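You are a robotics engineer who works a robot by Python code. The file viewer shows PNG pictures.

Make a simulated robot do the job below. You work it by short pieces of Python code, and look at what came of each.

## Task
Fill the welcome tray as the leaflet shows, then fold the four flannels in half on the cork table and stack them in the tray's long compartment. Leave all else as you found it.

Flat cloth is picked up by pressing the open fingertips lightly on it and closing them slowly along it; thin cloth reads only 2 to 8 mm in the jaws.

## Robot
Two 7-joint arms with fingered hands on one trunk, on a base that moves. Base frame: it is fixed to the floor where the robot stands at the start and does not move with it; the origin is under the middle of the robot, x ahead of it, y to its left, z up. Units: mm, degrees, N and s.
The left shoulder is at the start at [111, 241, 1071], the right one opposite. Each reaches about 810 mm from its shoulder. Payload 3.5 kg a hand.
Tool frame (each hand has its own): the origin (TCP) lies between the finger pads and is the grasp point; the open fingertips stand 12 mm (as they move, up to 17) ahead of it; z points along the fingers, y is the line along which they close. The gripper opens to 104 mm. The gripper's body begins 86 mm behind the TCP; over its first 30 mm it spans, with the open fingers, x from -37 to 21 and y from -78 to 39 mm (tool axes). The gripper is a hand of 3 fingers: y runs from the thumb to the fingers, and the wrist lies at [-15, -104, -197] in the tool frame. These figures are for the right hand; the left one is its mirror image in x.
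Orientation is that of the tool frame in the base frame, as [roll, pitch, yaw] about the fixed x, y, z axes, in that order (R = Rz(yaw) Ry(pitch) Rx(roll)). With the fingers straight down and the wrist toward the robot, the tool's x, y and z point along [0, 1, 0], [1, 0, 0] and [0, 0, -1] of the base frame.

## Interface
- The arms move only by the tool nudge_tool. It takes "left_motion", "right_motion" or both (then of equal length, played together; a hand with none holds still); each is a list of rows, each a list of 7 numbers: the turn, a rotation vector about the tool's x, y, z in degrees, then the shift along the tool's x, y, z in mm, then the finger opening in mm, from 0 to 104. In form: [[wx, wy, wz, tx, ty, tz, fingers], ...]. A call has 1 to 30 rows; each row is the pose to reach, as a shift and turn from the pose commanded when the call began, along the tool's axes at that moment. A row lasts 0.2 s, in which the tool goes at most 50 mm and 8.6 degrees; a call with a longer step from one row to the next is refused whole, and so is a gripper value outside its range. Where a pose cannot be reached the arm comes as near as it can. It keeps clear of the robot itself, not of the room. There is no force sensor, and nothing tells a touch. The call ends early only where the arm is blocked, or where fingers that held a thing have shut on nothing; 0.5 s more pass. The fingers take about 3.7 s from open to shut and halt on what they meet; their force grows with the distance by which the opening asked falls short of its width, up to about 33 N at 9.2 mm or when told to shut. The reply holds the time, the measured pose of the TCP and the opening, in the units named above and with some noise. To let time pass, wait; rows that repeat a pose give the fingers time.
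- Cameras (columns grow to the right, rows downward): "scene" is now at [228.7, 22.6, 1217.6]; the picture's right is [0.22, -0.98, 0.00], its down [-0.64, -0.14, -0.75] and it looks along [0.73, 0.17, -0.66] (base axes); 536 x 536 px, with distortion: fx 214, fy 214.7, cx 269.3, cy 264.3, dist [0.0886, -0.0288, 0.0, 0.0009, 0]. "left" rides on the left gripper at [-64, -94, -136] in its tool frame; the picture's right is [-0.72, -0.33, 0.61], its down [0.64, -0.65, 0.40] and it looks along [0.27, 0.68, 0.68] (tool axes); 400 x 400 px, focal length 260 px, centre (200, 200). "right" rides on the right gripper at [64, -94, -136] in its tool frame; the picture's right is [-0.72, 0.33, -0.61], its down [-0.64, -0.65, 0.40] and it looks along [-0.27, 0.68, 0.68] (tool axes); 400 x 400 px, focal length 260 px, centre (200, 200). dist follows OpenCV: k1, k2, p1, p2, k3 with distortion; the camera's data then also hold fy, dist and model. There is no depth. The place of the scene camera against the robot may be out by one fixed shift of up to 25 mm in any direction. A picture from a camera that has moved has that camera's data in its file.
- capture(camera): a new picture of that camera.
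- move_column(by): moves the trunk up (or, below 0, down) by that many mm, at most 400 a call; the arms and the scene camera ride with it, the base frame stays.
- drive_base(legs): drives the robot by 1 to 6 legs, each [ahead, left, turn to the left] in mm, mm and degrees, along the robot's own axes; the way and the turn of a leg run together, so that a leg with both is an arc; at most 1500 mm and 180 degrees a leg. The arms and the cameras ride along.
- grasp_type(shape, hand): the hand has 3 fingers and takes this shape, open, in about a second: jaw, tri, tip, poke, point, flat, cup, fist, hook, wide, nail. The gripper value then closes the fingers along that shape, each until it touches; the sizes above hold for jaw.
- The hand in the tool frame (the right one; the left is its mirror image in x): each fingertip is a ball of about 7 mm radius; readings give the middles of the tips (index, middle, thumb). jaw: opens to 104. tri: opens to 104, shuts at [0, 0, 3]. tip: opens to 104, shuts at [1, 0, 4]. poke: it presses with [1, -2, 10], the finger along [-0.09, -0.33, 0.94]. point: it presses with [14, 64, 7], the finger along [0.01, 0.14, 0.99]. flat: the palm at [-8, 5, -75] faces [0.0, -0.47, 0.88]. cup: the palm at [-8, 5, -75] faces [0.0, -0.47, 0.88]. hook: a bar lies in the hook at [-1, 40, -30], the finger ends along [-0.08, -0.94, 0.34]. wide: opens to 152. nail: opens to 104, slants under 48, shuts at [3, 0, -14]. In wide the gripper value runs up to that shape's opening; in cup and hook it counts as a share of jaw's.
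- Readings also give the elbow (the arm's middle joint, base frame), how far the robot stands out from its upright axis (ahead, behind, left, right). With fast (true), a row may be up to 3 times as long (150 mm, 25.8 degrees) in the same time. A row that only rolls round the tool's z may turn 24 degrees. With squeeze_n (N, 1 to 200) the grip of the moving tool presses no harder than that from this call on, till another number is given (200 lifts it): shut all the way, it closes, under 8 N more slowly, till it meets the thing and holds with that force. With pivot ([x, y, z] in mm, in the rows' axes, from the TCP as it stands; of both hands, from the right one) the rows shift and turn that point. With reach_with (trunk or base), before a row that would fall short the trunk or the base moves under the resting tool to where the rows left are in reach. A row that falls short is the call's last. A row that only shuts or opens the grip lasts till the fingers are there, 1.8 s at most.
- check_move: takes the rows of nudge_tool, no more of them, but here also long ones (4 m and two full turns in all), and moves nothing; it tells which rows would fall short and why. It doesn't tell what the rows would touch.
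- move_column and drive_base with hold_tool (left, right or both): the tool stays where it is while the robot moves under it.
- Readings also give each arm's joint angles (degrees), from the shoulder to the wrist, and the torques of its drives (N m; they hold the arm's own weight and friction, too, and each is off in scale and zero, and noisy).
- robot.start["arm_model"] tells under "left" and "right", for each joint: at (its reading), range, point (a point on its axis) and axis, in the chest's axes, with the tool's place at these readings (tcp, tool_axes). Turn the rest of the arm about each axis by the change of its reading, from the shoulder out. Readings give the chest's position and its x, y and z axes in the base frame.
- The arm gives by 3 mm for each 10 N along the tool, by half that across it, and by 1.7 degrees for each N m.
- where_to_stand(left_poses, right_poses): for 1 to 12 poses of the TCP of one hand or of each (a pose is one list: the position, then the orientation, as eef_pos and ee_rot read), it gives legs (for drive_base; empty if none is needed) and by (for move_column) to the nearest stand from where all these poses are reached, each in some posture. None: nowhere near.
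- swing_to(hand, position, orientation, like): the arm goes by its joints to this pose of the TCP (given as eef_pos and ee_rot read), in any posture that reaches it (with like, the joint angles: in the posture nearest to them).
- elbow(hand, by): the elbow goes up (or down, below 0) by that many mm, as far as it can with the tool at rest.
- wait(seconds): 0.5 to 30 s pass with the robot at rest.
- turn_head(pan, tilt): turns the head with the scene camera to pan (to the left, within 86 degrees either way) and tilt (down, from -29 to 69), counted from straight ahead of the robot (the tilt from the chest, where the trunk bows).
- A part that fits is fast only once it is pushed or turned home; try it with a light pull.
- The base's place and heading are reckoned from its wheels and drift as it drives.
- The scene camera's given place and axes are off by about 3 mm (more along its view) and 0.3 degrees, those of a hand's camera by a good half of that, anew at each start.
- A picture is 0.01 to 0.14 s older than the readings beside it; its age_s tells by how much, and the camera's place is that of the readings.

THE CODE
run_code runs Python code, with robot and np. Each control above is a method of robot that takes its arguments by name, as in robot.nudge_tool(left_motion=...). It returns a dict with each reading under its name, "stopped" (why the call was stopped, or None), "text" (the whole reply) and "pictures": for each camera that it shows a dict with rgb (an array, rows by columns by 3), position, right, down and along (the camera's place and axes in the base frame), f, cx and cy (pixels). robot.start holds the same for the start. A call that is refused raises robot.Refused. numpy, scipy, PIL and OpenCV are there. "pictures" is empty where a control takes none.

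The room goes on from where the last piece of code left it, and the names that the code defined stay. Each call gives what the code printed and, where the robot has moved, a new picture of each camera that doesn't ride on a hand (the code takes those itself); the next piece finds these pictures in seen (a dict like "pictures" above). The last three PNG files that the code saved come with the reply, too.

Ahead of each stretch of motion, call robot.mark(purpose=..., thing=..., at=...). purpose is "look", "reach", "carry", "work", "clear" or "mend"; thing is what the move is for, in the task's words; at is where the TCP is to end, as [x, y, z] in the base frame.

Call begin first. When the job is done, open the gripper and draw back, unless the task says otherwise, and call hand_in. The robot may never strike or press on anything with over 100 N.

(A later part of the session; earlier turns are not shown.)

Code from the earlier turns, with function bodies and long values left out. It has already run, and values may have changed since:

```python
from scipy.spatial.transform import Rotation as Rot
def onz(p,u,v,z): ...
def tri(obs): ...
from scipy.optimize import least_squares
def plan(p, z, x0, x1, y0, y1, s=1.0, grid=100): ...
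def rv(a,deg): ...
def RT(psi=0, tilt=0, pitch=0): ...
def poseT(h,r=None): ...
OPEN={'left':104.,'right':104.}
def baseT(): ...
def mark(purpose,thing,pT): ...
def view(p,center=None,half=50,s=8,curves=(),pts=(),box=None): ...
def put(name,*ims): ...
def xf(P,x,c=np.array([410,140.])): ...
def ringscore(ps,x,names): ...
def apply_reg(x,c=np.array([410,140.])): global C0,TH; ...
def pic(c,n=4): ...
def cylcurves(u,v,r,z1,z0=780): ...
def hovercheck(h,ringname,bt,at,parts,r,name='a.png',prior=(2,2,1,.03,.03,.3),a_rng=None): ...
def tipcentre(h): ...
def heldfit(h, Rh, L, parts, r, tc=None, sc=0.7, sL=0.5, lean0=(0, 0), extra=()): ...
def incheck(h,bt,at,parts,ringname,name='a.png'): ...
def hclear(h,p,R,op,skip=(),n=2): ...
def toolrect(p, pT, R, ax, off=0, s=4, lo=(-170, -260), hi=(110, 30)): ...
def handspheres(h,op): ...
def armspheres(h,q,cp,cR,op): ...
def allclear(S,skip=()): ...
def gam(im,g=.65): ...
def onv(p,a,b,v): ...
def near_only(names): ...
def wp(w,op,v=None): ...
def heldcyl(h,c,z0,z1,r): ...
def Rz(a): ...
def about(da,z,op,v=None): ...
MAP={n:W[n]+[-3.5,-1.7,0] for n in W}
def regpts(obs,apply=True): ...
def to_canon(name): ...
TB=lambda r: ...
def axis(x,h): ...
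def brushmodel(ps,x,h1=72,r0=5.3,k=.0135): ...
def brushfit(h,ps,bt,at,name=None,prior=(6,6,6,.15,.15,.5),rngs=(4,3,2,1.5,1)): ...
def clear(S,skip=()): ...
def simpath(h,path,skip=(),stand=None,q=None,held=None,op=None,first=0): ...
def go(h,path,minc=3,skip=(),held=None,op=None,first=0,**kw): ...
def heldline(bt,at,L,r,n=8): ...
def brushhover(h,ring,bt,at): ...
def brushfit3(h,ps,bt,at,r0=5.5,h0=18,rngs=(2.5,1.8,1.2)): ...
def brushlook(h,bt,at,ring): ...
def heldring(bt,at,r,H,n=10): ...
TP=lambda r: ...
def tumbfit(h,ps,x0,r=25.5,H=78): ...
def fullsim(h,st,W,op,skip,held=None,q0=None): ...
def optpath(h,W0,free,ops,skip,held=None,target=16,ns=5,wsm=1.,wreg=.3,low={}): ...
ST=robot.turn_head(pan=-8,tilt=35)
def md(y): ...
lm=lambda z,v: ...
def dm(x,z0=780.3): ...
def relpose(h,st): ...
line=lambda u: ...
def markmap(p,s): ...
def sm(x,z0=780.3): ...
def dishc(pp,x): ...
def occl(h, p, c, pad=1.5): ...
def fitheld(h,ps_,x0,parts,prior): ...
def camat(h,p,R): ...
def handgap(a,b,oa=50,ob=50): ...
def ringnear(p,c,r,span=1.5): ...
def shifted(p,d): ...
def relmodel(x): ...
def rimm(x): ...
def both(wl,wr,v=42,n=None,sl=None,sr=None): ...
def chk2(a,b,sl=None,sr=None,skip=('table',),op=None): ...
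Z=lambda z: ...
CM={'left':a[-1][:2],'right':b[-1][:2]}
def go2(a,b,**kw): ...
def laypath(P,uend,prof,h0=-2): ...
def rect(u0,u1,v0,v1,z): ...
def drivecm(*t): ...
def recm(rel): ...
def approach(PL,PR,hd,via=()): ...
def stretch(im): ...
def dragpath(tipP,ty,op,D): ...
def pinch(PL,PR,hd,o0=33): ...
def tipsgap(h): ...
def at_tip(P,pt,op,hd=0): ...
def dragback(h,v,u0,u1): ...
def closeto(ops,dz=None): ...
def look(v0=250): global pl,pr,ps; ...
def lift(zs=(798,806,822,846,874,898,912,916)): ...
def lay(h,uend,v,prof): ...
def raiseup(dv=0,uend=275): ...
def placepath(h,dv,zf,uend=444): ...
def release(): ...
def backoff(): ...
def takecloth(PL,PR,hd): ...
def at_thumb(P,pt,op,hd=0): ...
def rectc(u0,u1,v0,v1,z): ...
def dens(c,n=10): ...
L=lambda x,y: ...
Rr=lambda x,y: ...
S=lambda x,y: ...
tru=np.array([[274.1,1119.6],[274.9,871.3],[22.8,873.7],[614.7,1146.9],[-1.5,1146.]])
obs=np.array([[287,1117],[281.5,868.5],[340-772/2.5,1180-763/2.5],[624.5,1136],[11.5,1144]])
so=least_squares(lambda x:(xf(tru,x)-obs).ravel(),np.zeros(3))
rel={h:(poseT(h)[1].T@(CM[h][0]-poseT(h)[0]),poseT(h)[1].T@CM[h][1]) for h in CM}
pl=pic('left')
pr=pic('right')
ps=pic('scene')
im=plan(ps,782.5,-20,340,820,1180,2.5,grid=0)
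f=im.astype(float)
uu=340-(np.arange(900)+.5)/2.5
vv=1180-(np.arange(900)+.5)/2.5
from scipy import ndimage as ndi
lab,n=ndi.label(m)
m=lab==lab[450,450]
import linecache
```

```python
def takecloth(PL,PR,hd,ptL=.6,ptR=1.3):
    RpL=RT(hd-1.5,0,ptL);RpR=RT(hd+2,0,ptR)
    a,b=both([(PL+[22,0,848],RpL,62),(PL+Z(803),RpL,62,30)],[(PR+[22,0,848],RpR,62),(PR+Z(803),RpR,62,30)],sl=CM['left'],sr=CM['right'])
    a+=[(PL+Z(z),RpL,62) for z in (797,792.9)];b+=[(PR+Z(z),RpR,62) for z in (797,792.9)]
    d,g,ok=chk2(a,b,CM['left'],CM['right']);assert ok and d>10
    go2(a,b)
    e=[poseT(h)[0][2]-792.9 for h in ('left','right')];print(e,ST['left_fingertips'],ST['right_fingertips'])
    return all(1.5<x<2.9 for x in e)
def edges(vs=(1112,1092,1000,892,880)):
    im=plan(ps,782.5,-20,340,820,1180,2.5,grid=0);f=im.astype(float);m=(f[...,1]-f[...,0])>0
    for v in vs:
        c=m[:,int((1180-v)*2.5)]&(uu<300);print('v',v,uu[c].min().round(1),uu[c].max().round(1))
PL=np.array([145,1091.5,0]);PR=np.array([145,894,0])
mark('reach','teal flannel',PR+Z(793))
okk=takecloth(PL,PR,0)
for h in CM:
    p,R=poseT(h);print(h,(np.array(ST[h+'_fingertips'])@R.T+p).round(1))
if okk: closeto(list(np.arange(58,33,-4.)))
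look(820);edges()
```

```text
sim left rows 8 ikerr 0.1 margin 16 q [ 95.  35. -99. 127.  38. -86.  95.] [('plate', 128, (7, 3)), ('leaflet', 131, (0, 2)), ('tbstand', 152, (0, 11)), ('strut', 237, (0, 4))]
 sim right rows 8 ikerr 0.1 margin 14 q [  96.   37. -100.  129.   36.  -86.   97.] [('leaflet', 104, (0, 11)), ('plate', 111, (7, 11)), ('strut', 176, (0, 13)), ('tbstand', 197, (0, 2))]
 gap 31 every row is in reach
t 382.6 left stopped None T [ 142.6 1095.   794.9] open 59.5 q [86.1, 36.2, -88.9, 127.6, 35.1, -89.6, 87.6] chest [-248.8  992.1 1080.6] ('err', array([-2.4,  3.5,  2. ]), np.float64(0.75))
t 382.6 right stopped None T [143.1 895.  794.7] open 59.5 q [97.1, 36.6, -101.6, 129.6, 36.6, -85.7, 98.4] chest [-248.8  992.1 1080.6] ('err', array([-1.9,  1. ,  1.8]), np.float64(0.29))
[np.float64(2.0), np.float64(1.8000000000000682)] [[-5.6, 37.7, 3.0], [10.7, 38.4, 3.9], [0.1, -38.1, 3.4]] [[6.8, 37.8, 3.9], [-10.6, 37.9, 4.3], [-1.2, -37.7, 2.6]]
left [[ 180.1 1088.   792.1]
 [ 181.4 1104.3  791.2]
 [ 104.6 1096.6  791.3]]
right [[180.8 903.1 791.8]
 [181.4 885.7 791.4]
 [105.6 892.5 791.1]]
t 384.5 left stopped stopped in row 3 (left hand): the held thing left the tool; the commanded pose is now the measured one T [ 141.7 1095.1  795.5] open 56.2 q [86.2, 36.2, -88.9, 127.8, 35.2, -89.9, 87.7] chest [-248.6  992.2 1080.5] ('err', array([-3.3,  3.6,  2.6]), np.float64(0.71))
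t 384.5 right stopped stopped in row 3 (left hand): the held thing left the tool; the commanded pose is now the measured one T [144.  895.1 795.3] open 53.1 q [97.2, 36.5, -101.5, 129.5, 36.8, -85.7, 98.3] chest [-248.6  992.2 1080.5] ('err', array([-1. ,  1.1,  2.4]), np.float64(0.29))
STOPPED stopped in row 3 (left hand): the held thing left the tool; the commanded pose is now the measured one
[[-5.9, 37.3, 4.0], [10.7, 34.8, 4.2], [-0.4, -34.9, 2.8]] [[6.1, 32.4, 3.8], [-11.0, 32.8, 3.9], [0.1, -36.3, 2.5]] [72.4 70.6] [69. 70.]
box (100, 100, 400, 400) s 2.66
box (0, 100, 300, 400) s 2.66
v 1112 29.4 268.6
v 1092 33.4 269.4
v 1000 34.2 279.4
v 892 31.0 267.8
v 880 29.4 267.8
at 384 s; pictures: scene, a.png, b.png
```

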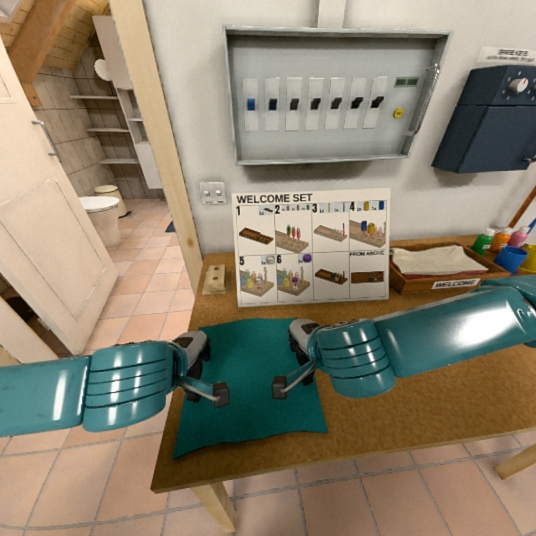

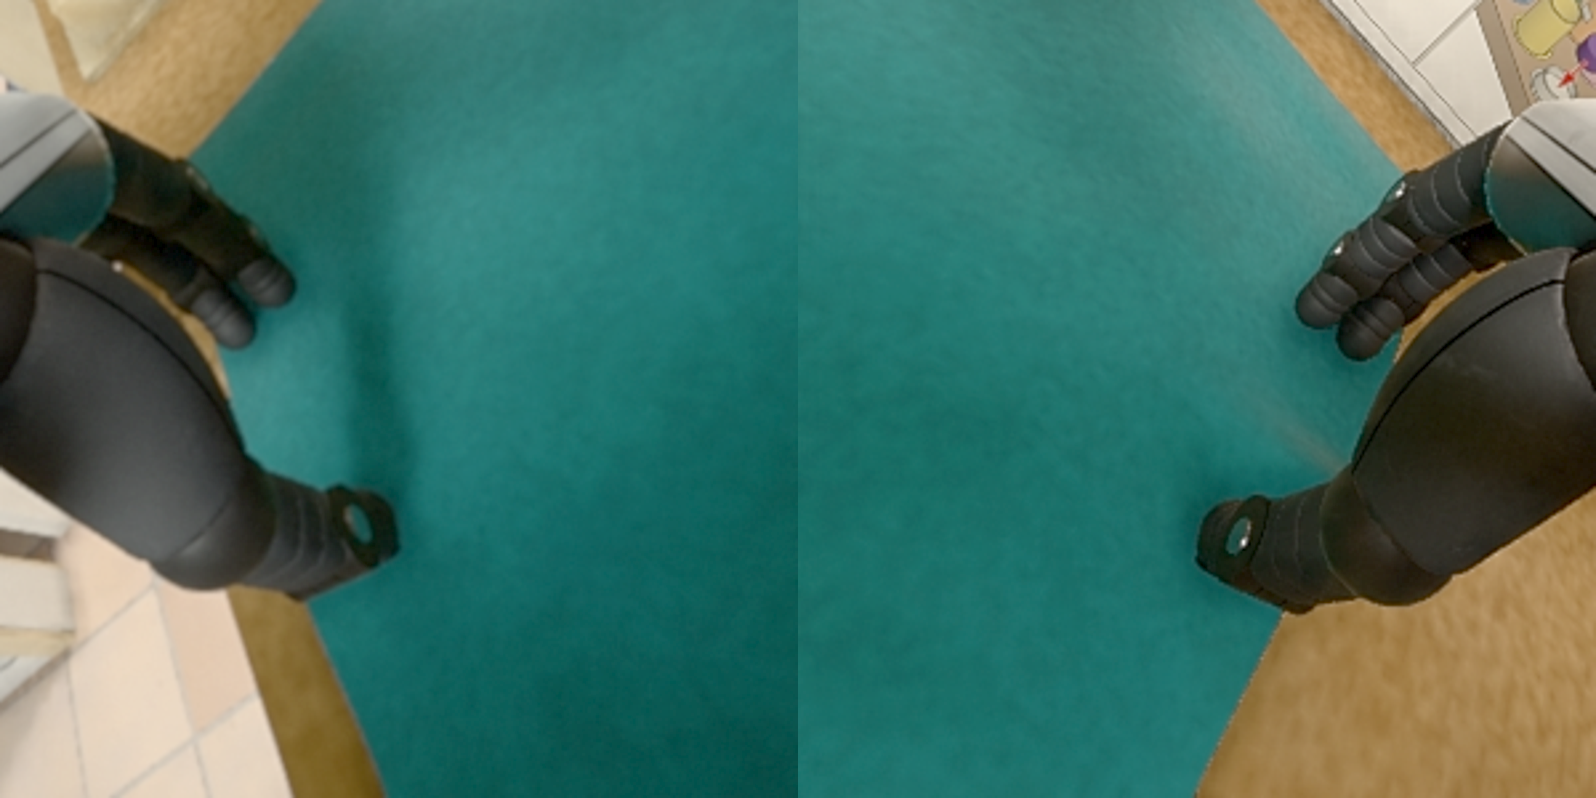

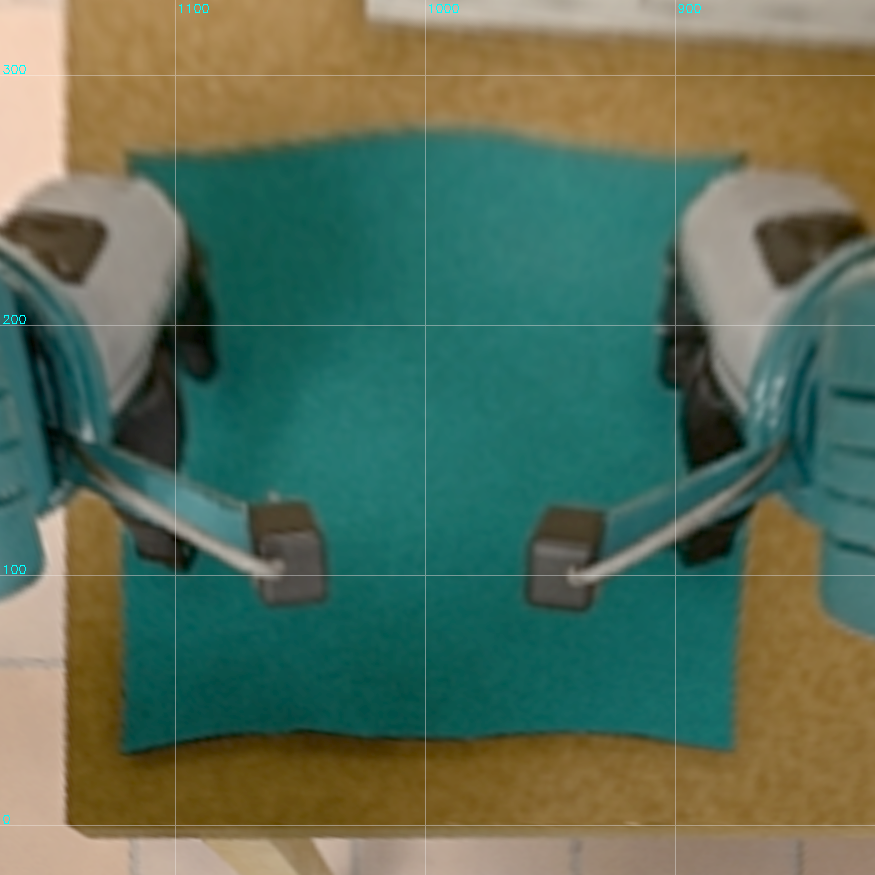

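```python
print(ST['text'])
print([k for k in ST])
for h in CM:
    p,R=poseT(h);print(h,p,(np.array(ST[h+'_fingertips'])@R.T+p).round(1))
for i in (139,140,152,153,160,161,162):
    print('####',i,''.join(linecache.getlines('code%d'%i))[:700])
```

```text
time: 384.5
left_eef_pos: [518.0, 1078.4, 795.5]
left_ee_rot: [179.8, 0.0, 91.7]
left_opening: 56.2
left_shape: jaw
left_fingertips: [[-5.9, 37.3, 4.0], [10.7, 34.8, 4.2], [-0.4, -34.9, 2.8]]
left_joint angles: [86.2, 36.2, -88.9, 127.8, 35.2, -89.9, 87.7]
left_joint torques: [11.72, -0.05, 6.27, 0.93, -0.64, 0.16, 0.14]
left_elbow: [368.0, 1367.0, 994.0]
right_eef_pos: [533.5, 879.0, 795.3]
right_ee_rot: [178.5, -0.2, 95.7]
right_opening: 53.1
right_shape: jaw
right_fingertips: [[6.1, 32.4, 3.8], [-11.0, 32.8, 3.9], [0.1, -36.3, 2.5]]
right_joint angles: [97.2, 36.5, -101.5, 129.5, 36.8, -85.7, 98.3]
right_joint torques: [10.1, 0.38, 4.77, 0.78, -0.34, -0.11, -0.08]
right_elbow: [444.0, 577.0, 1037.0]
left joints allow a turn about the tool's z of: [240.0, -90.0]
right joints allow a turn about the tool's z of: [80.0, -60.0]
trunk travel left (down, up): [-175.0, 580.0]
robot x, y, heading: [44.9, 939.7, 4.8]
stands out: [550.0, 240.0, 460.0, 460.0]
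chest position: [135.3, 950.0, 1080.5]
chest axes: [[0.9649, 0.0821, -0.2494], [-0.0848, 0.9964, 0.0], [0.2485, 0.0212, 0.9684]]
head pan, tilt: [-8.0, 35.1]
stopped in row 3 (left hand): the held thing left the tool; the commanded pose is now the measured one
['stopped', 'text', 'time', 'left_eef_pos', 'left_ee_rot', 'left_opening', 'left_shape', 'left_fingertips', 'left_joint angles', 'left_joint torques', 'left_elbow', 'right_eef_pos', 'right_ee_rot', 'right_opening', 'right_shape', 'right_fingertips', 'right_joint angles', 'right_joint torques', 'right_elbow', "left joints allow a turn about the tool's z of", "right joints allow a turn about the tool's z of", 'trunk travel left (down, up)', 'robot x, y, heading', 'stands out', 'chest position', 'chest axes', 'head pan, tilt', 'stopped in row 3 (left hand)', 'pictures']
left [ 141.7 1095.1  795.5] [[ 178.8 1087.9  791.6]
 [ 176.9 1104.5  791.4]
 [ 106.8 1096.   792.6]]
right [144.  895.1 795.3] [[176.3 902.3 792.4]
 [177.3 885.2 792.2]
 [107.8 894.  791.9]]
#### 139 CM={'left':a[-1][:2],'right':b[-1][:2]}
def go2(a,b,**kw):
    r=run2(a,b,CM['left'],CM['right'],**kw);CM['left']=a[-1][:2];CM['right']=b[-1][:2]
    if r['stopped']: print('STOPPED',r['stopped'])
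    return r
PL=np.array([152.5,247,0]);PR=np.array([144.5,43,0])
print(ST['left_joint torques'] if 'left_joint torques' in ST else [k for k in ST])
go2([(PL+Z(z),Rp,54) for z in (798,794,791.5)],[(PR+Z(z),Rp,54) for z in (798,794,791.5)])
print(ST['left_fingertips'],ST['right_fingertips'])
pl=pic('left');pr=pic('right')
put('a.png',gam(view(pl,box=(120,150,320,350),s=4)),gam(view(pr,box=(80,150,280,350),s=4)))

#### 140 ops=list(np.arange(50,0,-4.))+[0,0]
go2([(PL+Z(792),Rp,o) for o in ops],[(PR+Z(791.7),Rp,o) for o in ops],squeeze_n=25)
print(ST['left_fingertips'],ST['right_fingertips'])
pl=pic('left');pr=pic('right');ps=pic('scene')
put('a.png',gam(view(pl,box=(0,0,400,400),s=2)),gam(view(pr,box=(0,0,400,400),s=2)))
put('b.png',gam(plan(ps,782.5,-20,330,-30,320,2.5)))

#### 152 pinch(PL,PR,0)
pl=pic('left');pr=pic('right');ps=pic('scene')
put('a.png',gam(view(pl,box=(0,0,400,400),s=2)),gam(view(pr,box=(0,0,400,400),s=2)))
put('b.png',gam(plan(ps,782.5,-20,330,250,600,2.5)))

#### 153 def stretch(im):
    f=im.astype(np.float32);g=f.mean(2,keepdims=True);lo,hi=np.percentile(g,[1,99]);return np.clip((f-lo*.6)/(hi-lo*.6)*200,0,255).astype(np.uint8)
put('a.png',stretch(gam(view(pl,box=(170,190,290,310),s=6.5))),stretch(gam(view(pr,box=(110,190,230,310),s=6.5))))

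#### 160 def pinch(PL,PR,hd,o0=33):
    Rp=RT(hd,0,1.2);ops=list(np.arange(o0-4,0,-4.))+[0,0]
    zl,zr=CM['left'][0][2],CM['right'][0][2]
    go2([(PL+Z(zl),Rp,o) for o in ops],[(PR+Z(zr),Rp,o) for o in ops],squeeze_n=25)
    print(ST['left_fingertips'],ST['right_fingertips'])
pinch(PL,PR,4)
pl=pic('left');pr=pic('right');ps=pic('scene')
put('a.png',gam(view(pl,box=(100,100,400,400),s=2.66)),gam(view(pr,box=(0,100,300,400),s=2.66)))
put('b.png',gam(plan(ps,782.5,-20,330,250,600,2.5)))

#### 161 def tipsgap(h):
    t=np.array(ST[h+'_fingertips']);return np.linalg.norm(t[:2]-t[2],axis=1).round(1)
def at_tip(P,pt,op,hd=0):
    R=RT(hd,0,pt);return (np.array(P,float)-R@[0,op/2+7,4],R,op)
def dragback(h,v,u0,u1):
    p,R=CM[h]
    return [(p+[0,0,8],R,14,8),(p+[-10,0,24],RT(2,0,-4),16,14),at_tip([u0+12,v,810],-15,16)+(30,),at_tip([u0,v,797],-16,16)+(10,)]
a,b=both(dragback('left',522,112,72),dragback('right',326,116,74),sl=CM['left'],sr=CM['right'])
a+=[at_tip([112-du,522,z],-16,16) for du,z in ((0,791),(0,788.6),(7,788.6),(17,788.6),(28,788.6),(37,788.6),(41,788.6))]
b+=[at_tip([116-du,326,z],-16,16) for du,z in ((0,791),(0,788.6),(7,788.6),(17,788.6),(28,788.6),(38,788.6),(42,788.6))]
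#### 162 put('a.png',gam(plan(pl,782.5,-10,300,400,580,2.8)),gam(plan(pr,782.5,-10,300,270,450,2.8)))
at 384 s; pictures: none, as the robot has not moved
```

```python
for h in CM:
    p,R=poseT(h);CM[h]=(p,R)
OPEN['left']=56;OPEN['right']=53
(pL,RL_),(pR,RR_)=CM['left'],CM['right']
ops=[52,48,44,40,36,32]
r=go2([(pL+Z(-2.0),RL_,o) for o in ops],[(pR+Z(-1.9),RR_,o) for o in ops],squeeze_n=25)
for h in CM:
    p,R=poseT(h);print(h,p,(np.array(ST[h+'_fingertips'])@R.T+p).round(1).tolist())
look(820);edges()
```

```text
t 389.6 left stopped None T [ 142.4 1094.9  794.8] open 30.3 q [86.0, 36.2, -88.9, 127.7, 34.9, -89.7, 87.6] chest [-248.8  992.2 1080.5] ('err', array([ 0.7, -0.2,  1.3]), np.float64(0.24))
t 389.6 right stopped None T [144.4 895.4 793.3] open 26.6 q [96.9, 36.5, -101.7, 129.3, 36.3, -85.5, 98.3] chest [-248.8  992.2 1080.5] ('err', array([ 0.4,  0.3, -0.1]), np.float64(0.1))
left [ 142.4 1094.9  794.8] [[164.8, 1089.2, 791.3], [166.4, 1105.4, 791.6], [119.9, 1095.7, 791.2]]
right [144.4 895.4 793.3] [[160.0, 902.2, 791.5], [166.3, 885.1, 790.5], [134.5, 895.8, 792.6]]
box (100, 100, 400, 400) s 2.66
box (0, 100, 300, 400) s 2.66
v 1112 25.4 263.0
v 1092 31.0 263.8
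v 1000 38.2 273.4
v 892 51.8 259.0
v 880 51.8 177.4
at 390 s; pictures: scene, a.png, b.png
```

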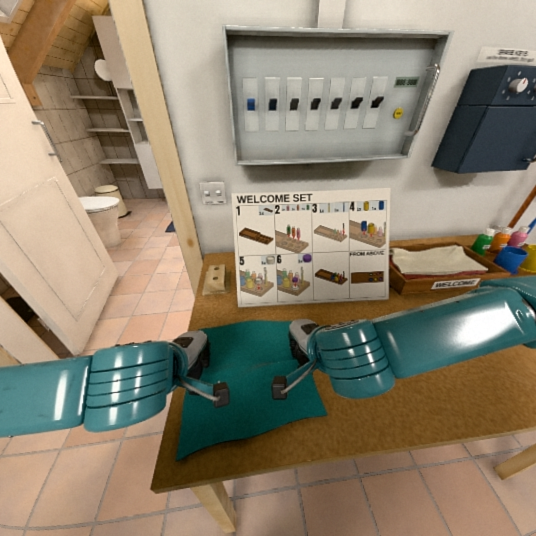

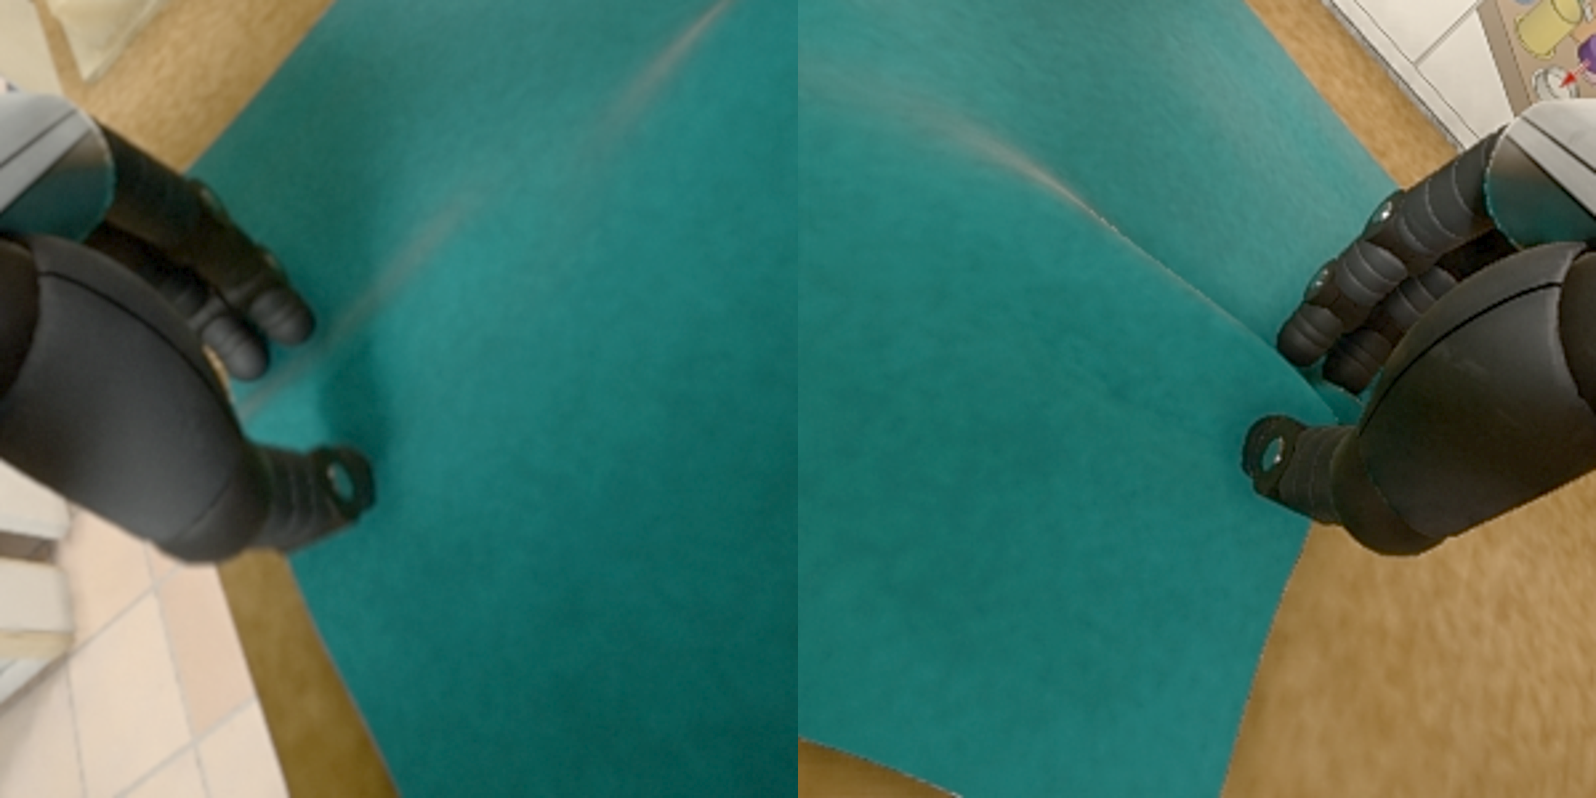

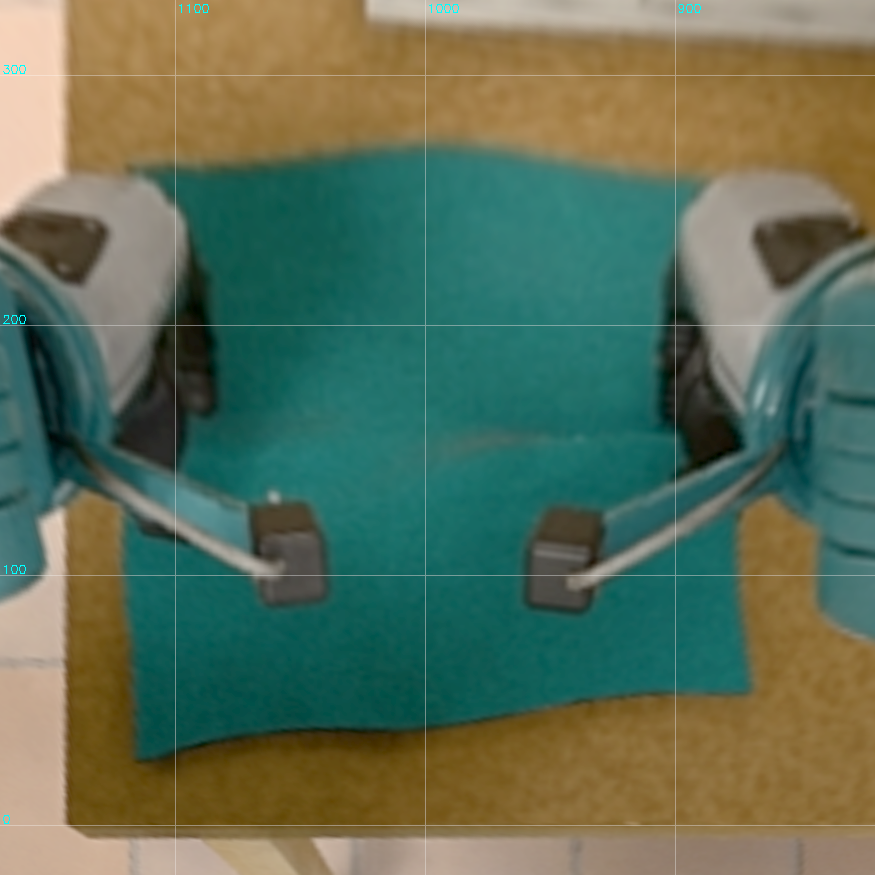

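```python
(pL,RL_),(pR,RR_)=CM['left'],CM['right']
RL2=rv([0,1,0],-1.0)@RL_
ops=[28,24,20,15,10,0,0]
r=go2([(pL+Z(-.8),RL2,o) for o in ops],[(pR+Z(-.2),RR_,o) for o in ops],squeeze_n=25)
for h in CM:
    p,R=poseT(h);print(h,p,(np.array(ST[h+'_fingertips'])@R.T+p).round(1).tolist(),tipsgap(h))
look(820);edges()
```

```text
t 392.1 left stopped None T [ 142.6 1096.1  794.2] open 7.3 q [85.7, 36.4, -89.3, 128.3, 33.3, -89.9, 88.2] chest [-248.8  992.6 1080.6] ('err', array([0.9, 1. , 1.5]), np.float64(0.26))
t 392.1 right stopped None T [144.4 896.3 793.8] open 11.2 q [97.0, 36.4, -101.6, 129.3, 36.3, -85.5, 98.3] chest [-248.8  992.6 1080.6] ('err', array([0.4, 1.2, 0.6]), np.float64(0.14))
left [ 142.6 1096.1  794.2] [[152.4, 1084.9, 790.5], [152.0, 1108.3, 791.8], [137.2, 1091.0, 793.6]] [16.7 22.8]
right [144.4 896.3 793.8] [[154.3, 900.5, 791.3], [157.5, 885.7, 791.7], [137.7, 897.0, 792.6]] [17.  22.9]
box (100, 100, 400, 400) s 2.66
box (0, 100, 300, 400) s 2.66
v 1112 31.8 185.8
v 1092 35.4 252.2
v 1000 39.8 262.2
v 892 55.0 217.8
v 880 55.4 181.0
at 393 s; pictures: scene, a.png, b.png
```

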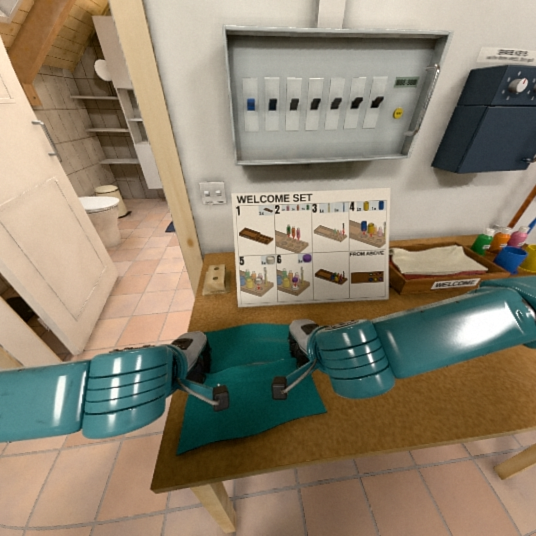

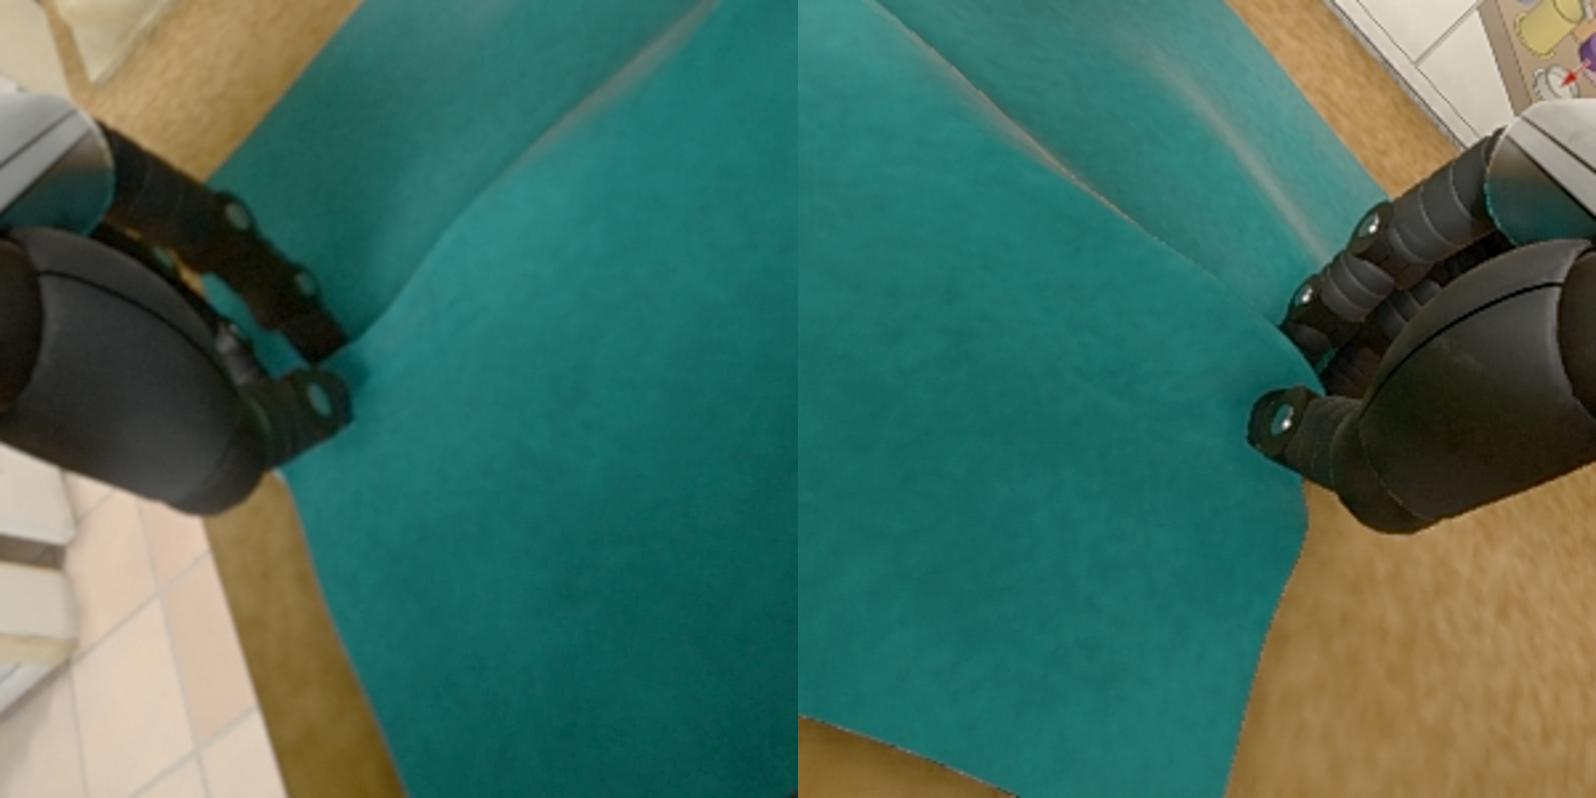

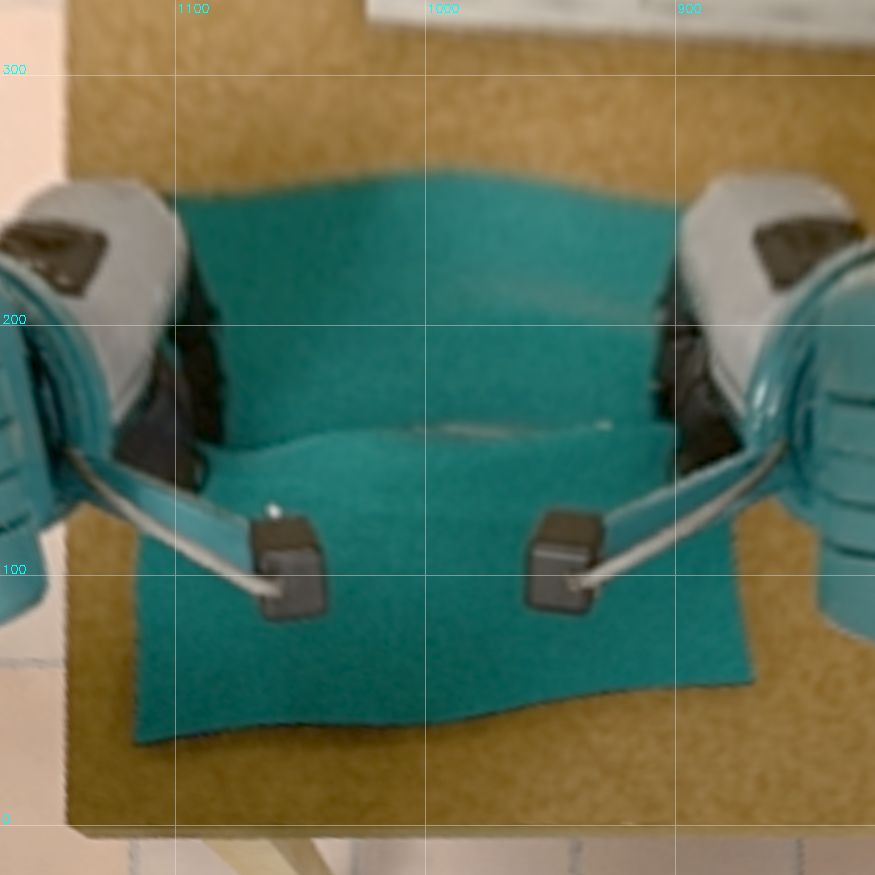

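```python
mark('work','teal flannel',[264,895,801])
(pL,RL_),(pR,RR_)=CM['left'],CM['right']
zs=np.array([798,806,822,846,874,898,912,916.]);zr=793+(zs-793)*(905-793)/(916-793)
a=[(np.r_[pL[:2]+[5*k,0],z],RL_,0) for z,k in zip(zs,np.linspace(0,1,8))];b=[(np.r_[pR[:2],z],RR_,0) for z in zr]
assert chk2(a,b,CM['left'],CM['right'])[2]
go2(a,b);print(tipsgap('left'),tipsgap('right'))
pl=pic('left');pr=pic('right');ps=pic('scene')
put('a.png',gam(view(pl,box=(0,0,400,400),s=2)),gam(view(pr,box=(0,0,400,400),s=2)))
put('b.png',gam(view(ps,box=(130,270,390,480),s=4)))
```

```text
sim left rows 8 ikerr 0.1 margin 14 q [116.  36. -94. 130.  61. -87.  92.] [('plate', 149, (0, 4)), ('leaflet', 159, (0, 4)), ('tbstand', 202, (0, 13)), ('strut', 291, (7, 4))]
 sim right rows 8 ikerr 0.1 margin 12 q [116.  37. -97. 132.  59. -87.  96.] [('plate', 131, (0, 13)), ('leaflet', 138, (0, 13)), ('tbstand', 243, (0, 4)), ('strut', 251, (7, 17))]
 gap 38 every row is in reach
t 394.5 left stopped None T [ 147.  1094.6  915.4] open 1.1 q [98.7, 35.1, -76.3, 129.7, 54.2, -99.1, 84.0] chest [-248.4  992.2 1080.3] ('err', array([ 0.3, -0.5, -0.6]), np.float64(0.26))
t 394.5 right stopped None T [144.2 895.1 904.6] open 6.8 q [109.4, 37.5, -89.8, 132.1, 56.6, -92.0, 93.2] chest [-248.4  992.2 1080.3] ('err', array([ 0.2, -0. , -0.4]), np.float64(0.0))
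[15.6 14.5] [17.6 23.9]
box (0, 0, 400, 400) s 2
box (0, 0, 400, 400) s 2
box (130, 270, 390, 480) s 4
at 396 s; pictures: scene, a.png, b.png
```

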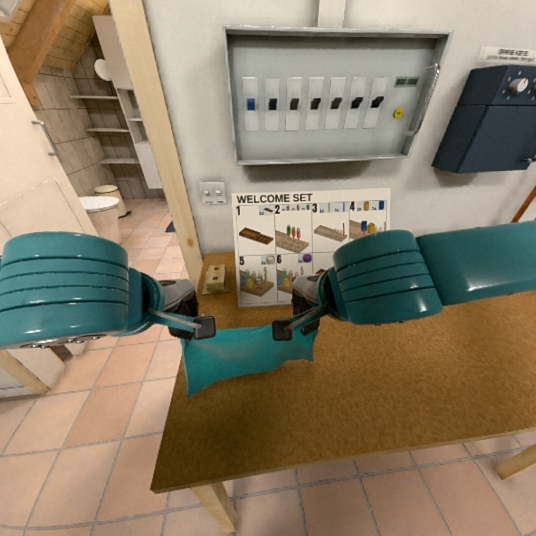

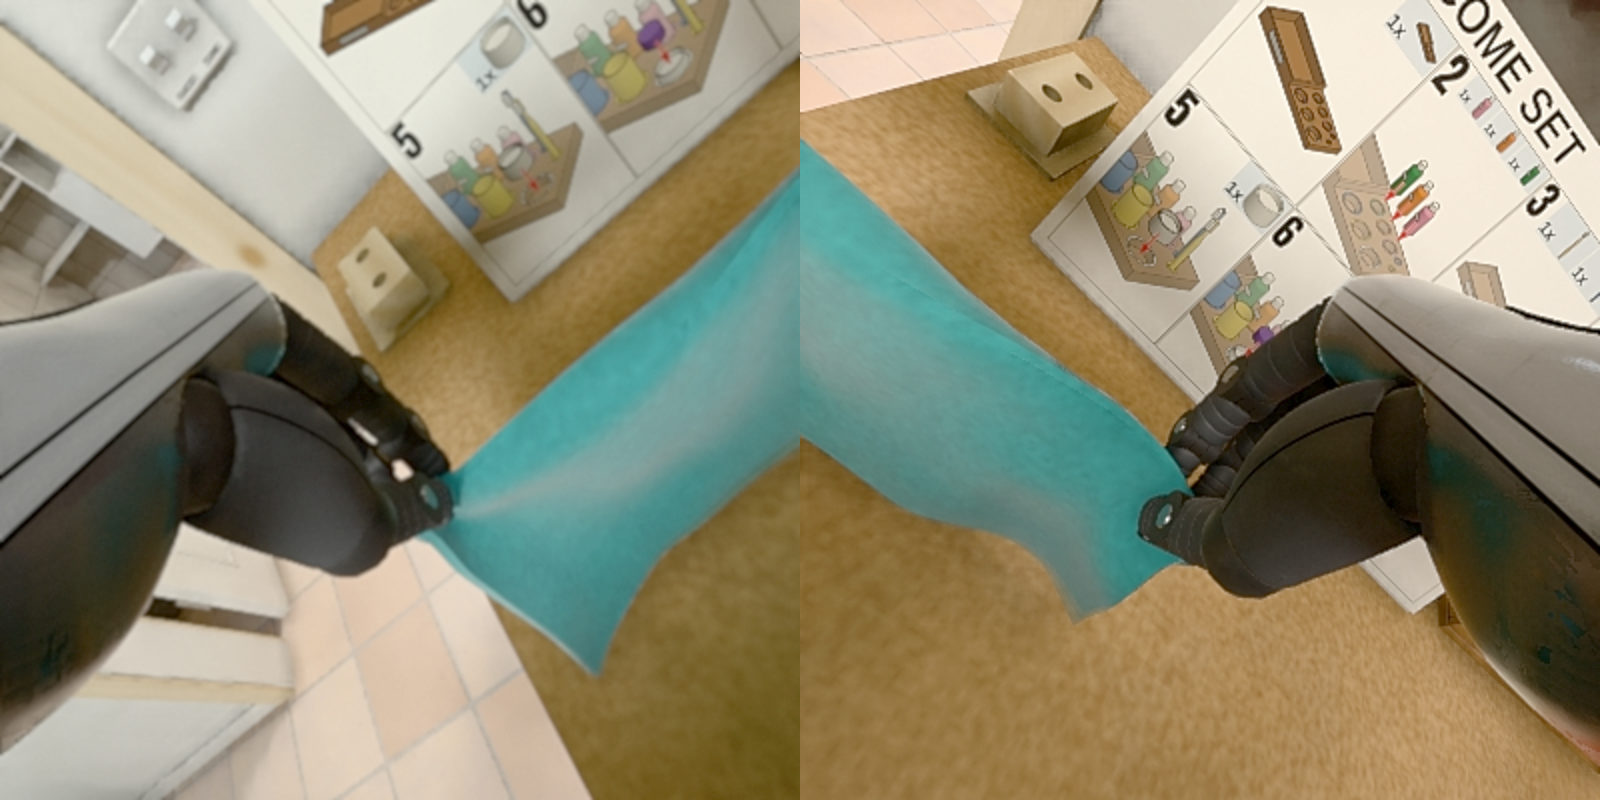

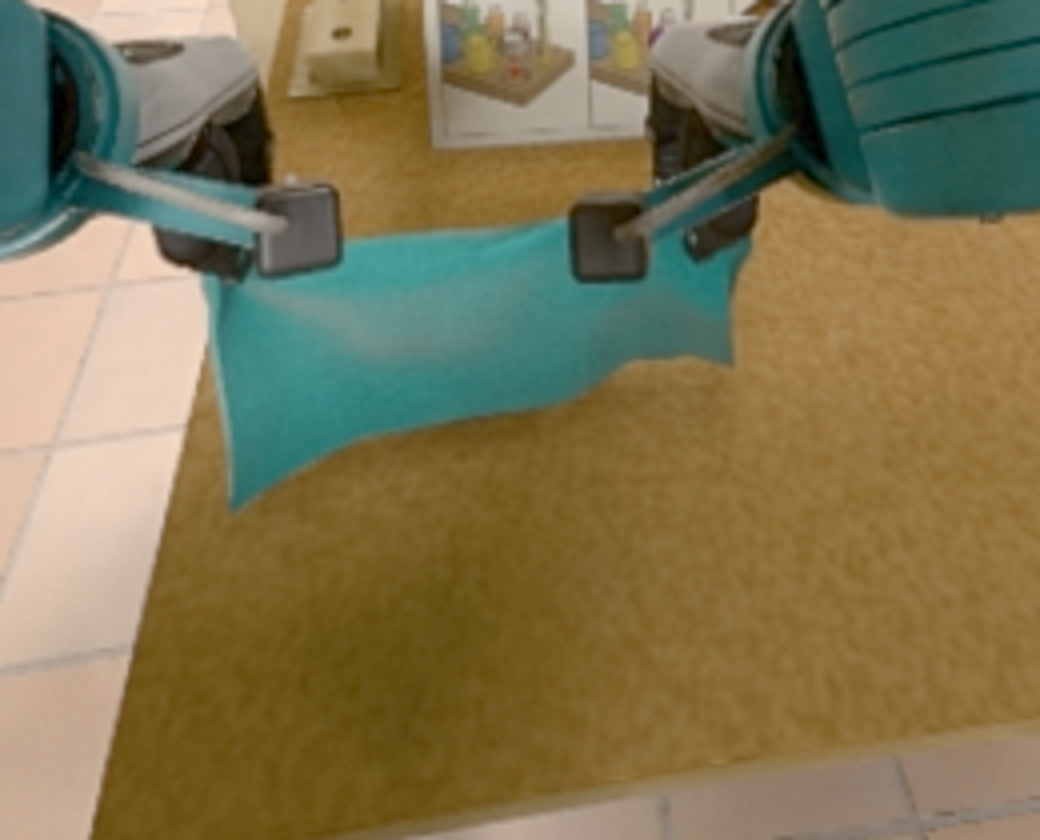

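```python
print(tri([(pl,598/2,675/2),(ps,130+233/4,270+512/4)]),tri([(pr,278/2,622/2),(ps,130+733/4,270+366/4)]))
print(ST['left_fingertips'],ST['right_fingertips'])
put('a.png',gam(view(pl,box=(160,190,320,350),s=5)),gam(view(pr,box=(110,170,270,330),s=5)))
```

```text
(array([ 101.7, 1107.8,  801.3]), [0.5, 0.5]) (array([125.7, 876.4, 821.6]), [0.4, 0.4])
[[-6.1, 11.2, 5.2], [12.0, 4.6, 2.1], [-0.5, -2.5, 0.2]] [[7.6, 9.5, 3.5], [-12.3, 12.4, 3.8], [1.6, -7.0, 1.8]]
box (160, 190, 320, 350) s 5
box (110, 170, 270, 330) s 5
at 396 s; pictures: a.png
```

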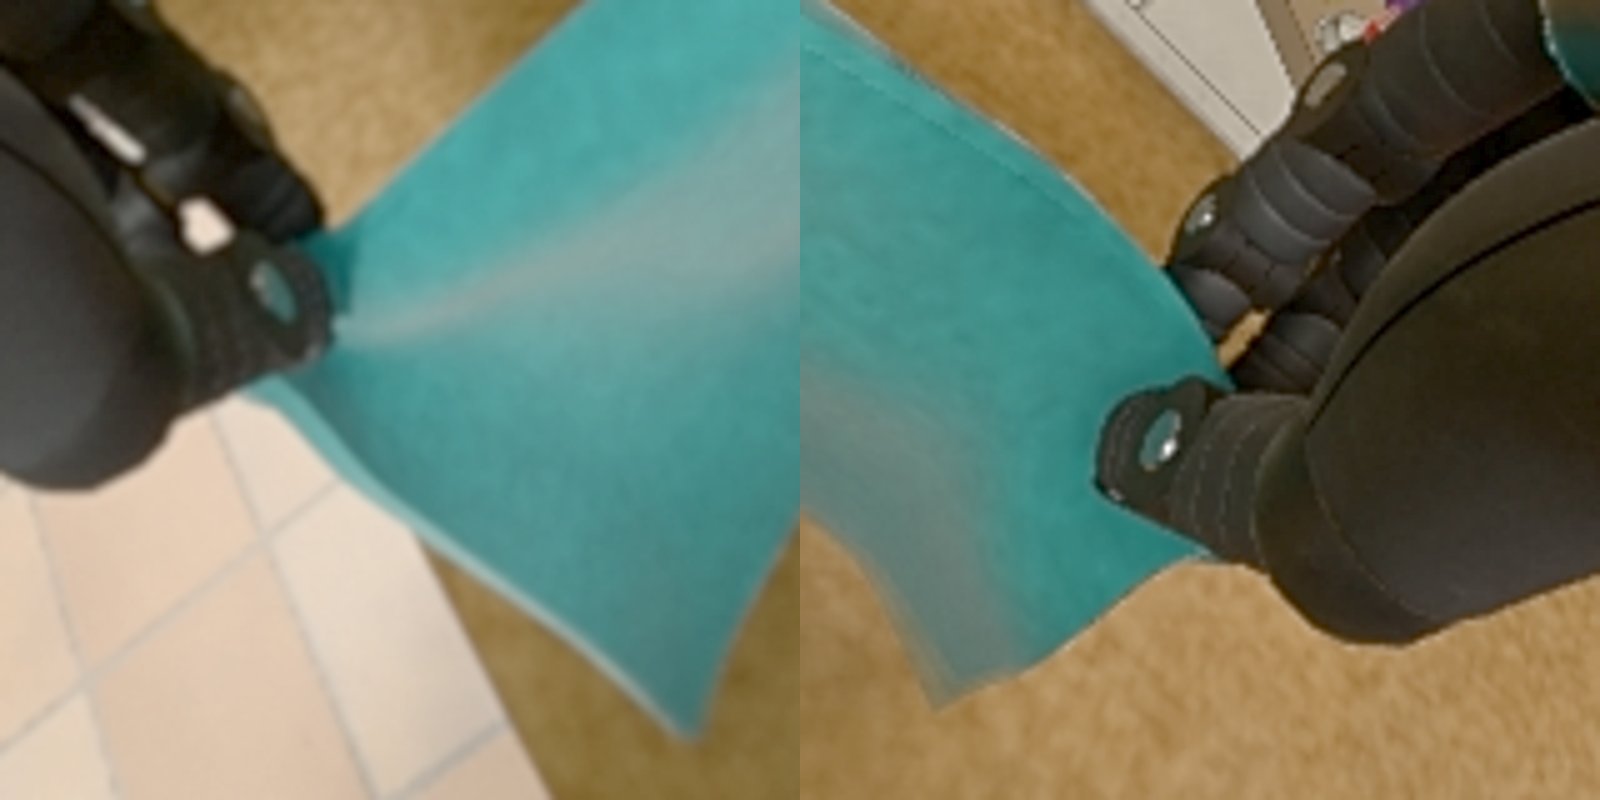

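```python
mark('work','teal flannel',[255,896,801])
PLp=[(140,912,1.2),(127,903,1.2),(123,895,1.2),(140,889,1.2),(170,870,3),(203,846,6),(236,823,10),(264,808,13),(278,802,14),(283,800,14)]
PRp=[(138,894,1.3),(128,877,1.3),(124,866,1.3),(138,861,1.3),(162,849,3),(188,834,6),(214,819,10),(237,808,13),(250,803,14),(255,801,14)]
def lay2(h,P,v):
    p,R=CM[h];h0=Rot.from_matrix(R@RT().T).as_euler('zyx',degrees=True)[0];n=len(P)
    return [(np.array([u,p[1]+(v-p[1])*min(1,(i+1)/4),z]),RT(h0*(1-.6*(i+1)/n),0,pt),0) for i,(u,z,pt) in enumerate(P)]
a=lay2('left',PLp,1092);b=lay2('right',PRp,896)
d,g,ok=chk2(a,b,CM['left'],CM['right'],op=8);assert ok and d>3
go2(a,b);print(tipsgap('left'),tipsgap('right'))
pl=pic('left');pr=pic('right');ps=pic('scene')
put('a.png',gam(view(pl,box=(0,0,400,400),s=2)),gam(view(pr,box=(0,0,400,400),s=2)))
put('b.png',gam(plan(ps,785,80,330,820,1170,2.5)))
```

```text
sim left rows 10 ikerr 0.2 margin 9 q [ 92.  30. -95. 104.  25. -72.  86.] [('plate', 63, (9, 0)), ('leaflet', 65, (9, 4)), ('tbstand', 70, (9, 13)), ('strut', 211, (9, 4))]
 sim right rows 10 ikerr 0.2 margin 8 q [ 92.  34. -97. 113.  23. -77.  91.] [('plate', 39, (9, 9)), ('leaflet', 45, (9, 9)), ('tbstand', 167, (9, 4)), ('strut', 177, (9, 13))]
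 gap 34 every row is in reach
t 398.5 left stopped None T [ 283.2 1091.7  799.9] open 1.1 q [86.8, 30.3, -88.7, 103.6, 23.2, -73.5, 81.4] chest [-248.9  992.2 1080.6] ('err', array([ 0.2, -0.3, -0.1]), np.float64(0.21))
t 398.5 right stopped None T [254.1 896.3 800.7] open 6.6 q [96.6, 33.3, -102.3, 112.7, 24.6, -75.8, 95.0] chest [-248.9  992.2 1080.6] ('err', array([-0.9,  0.3, -0.3]), np.float64(0.27))
[15.6 14.2] [17.6 23.9]
box (0, 0, 400, 400) s 2
box (0, 0, 400, 400) s 2
at 398 s; pictures: scene, a.png, b.png
```

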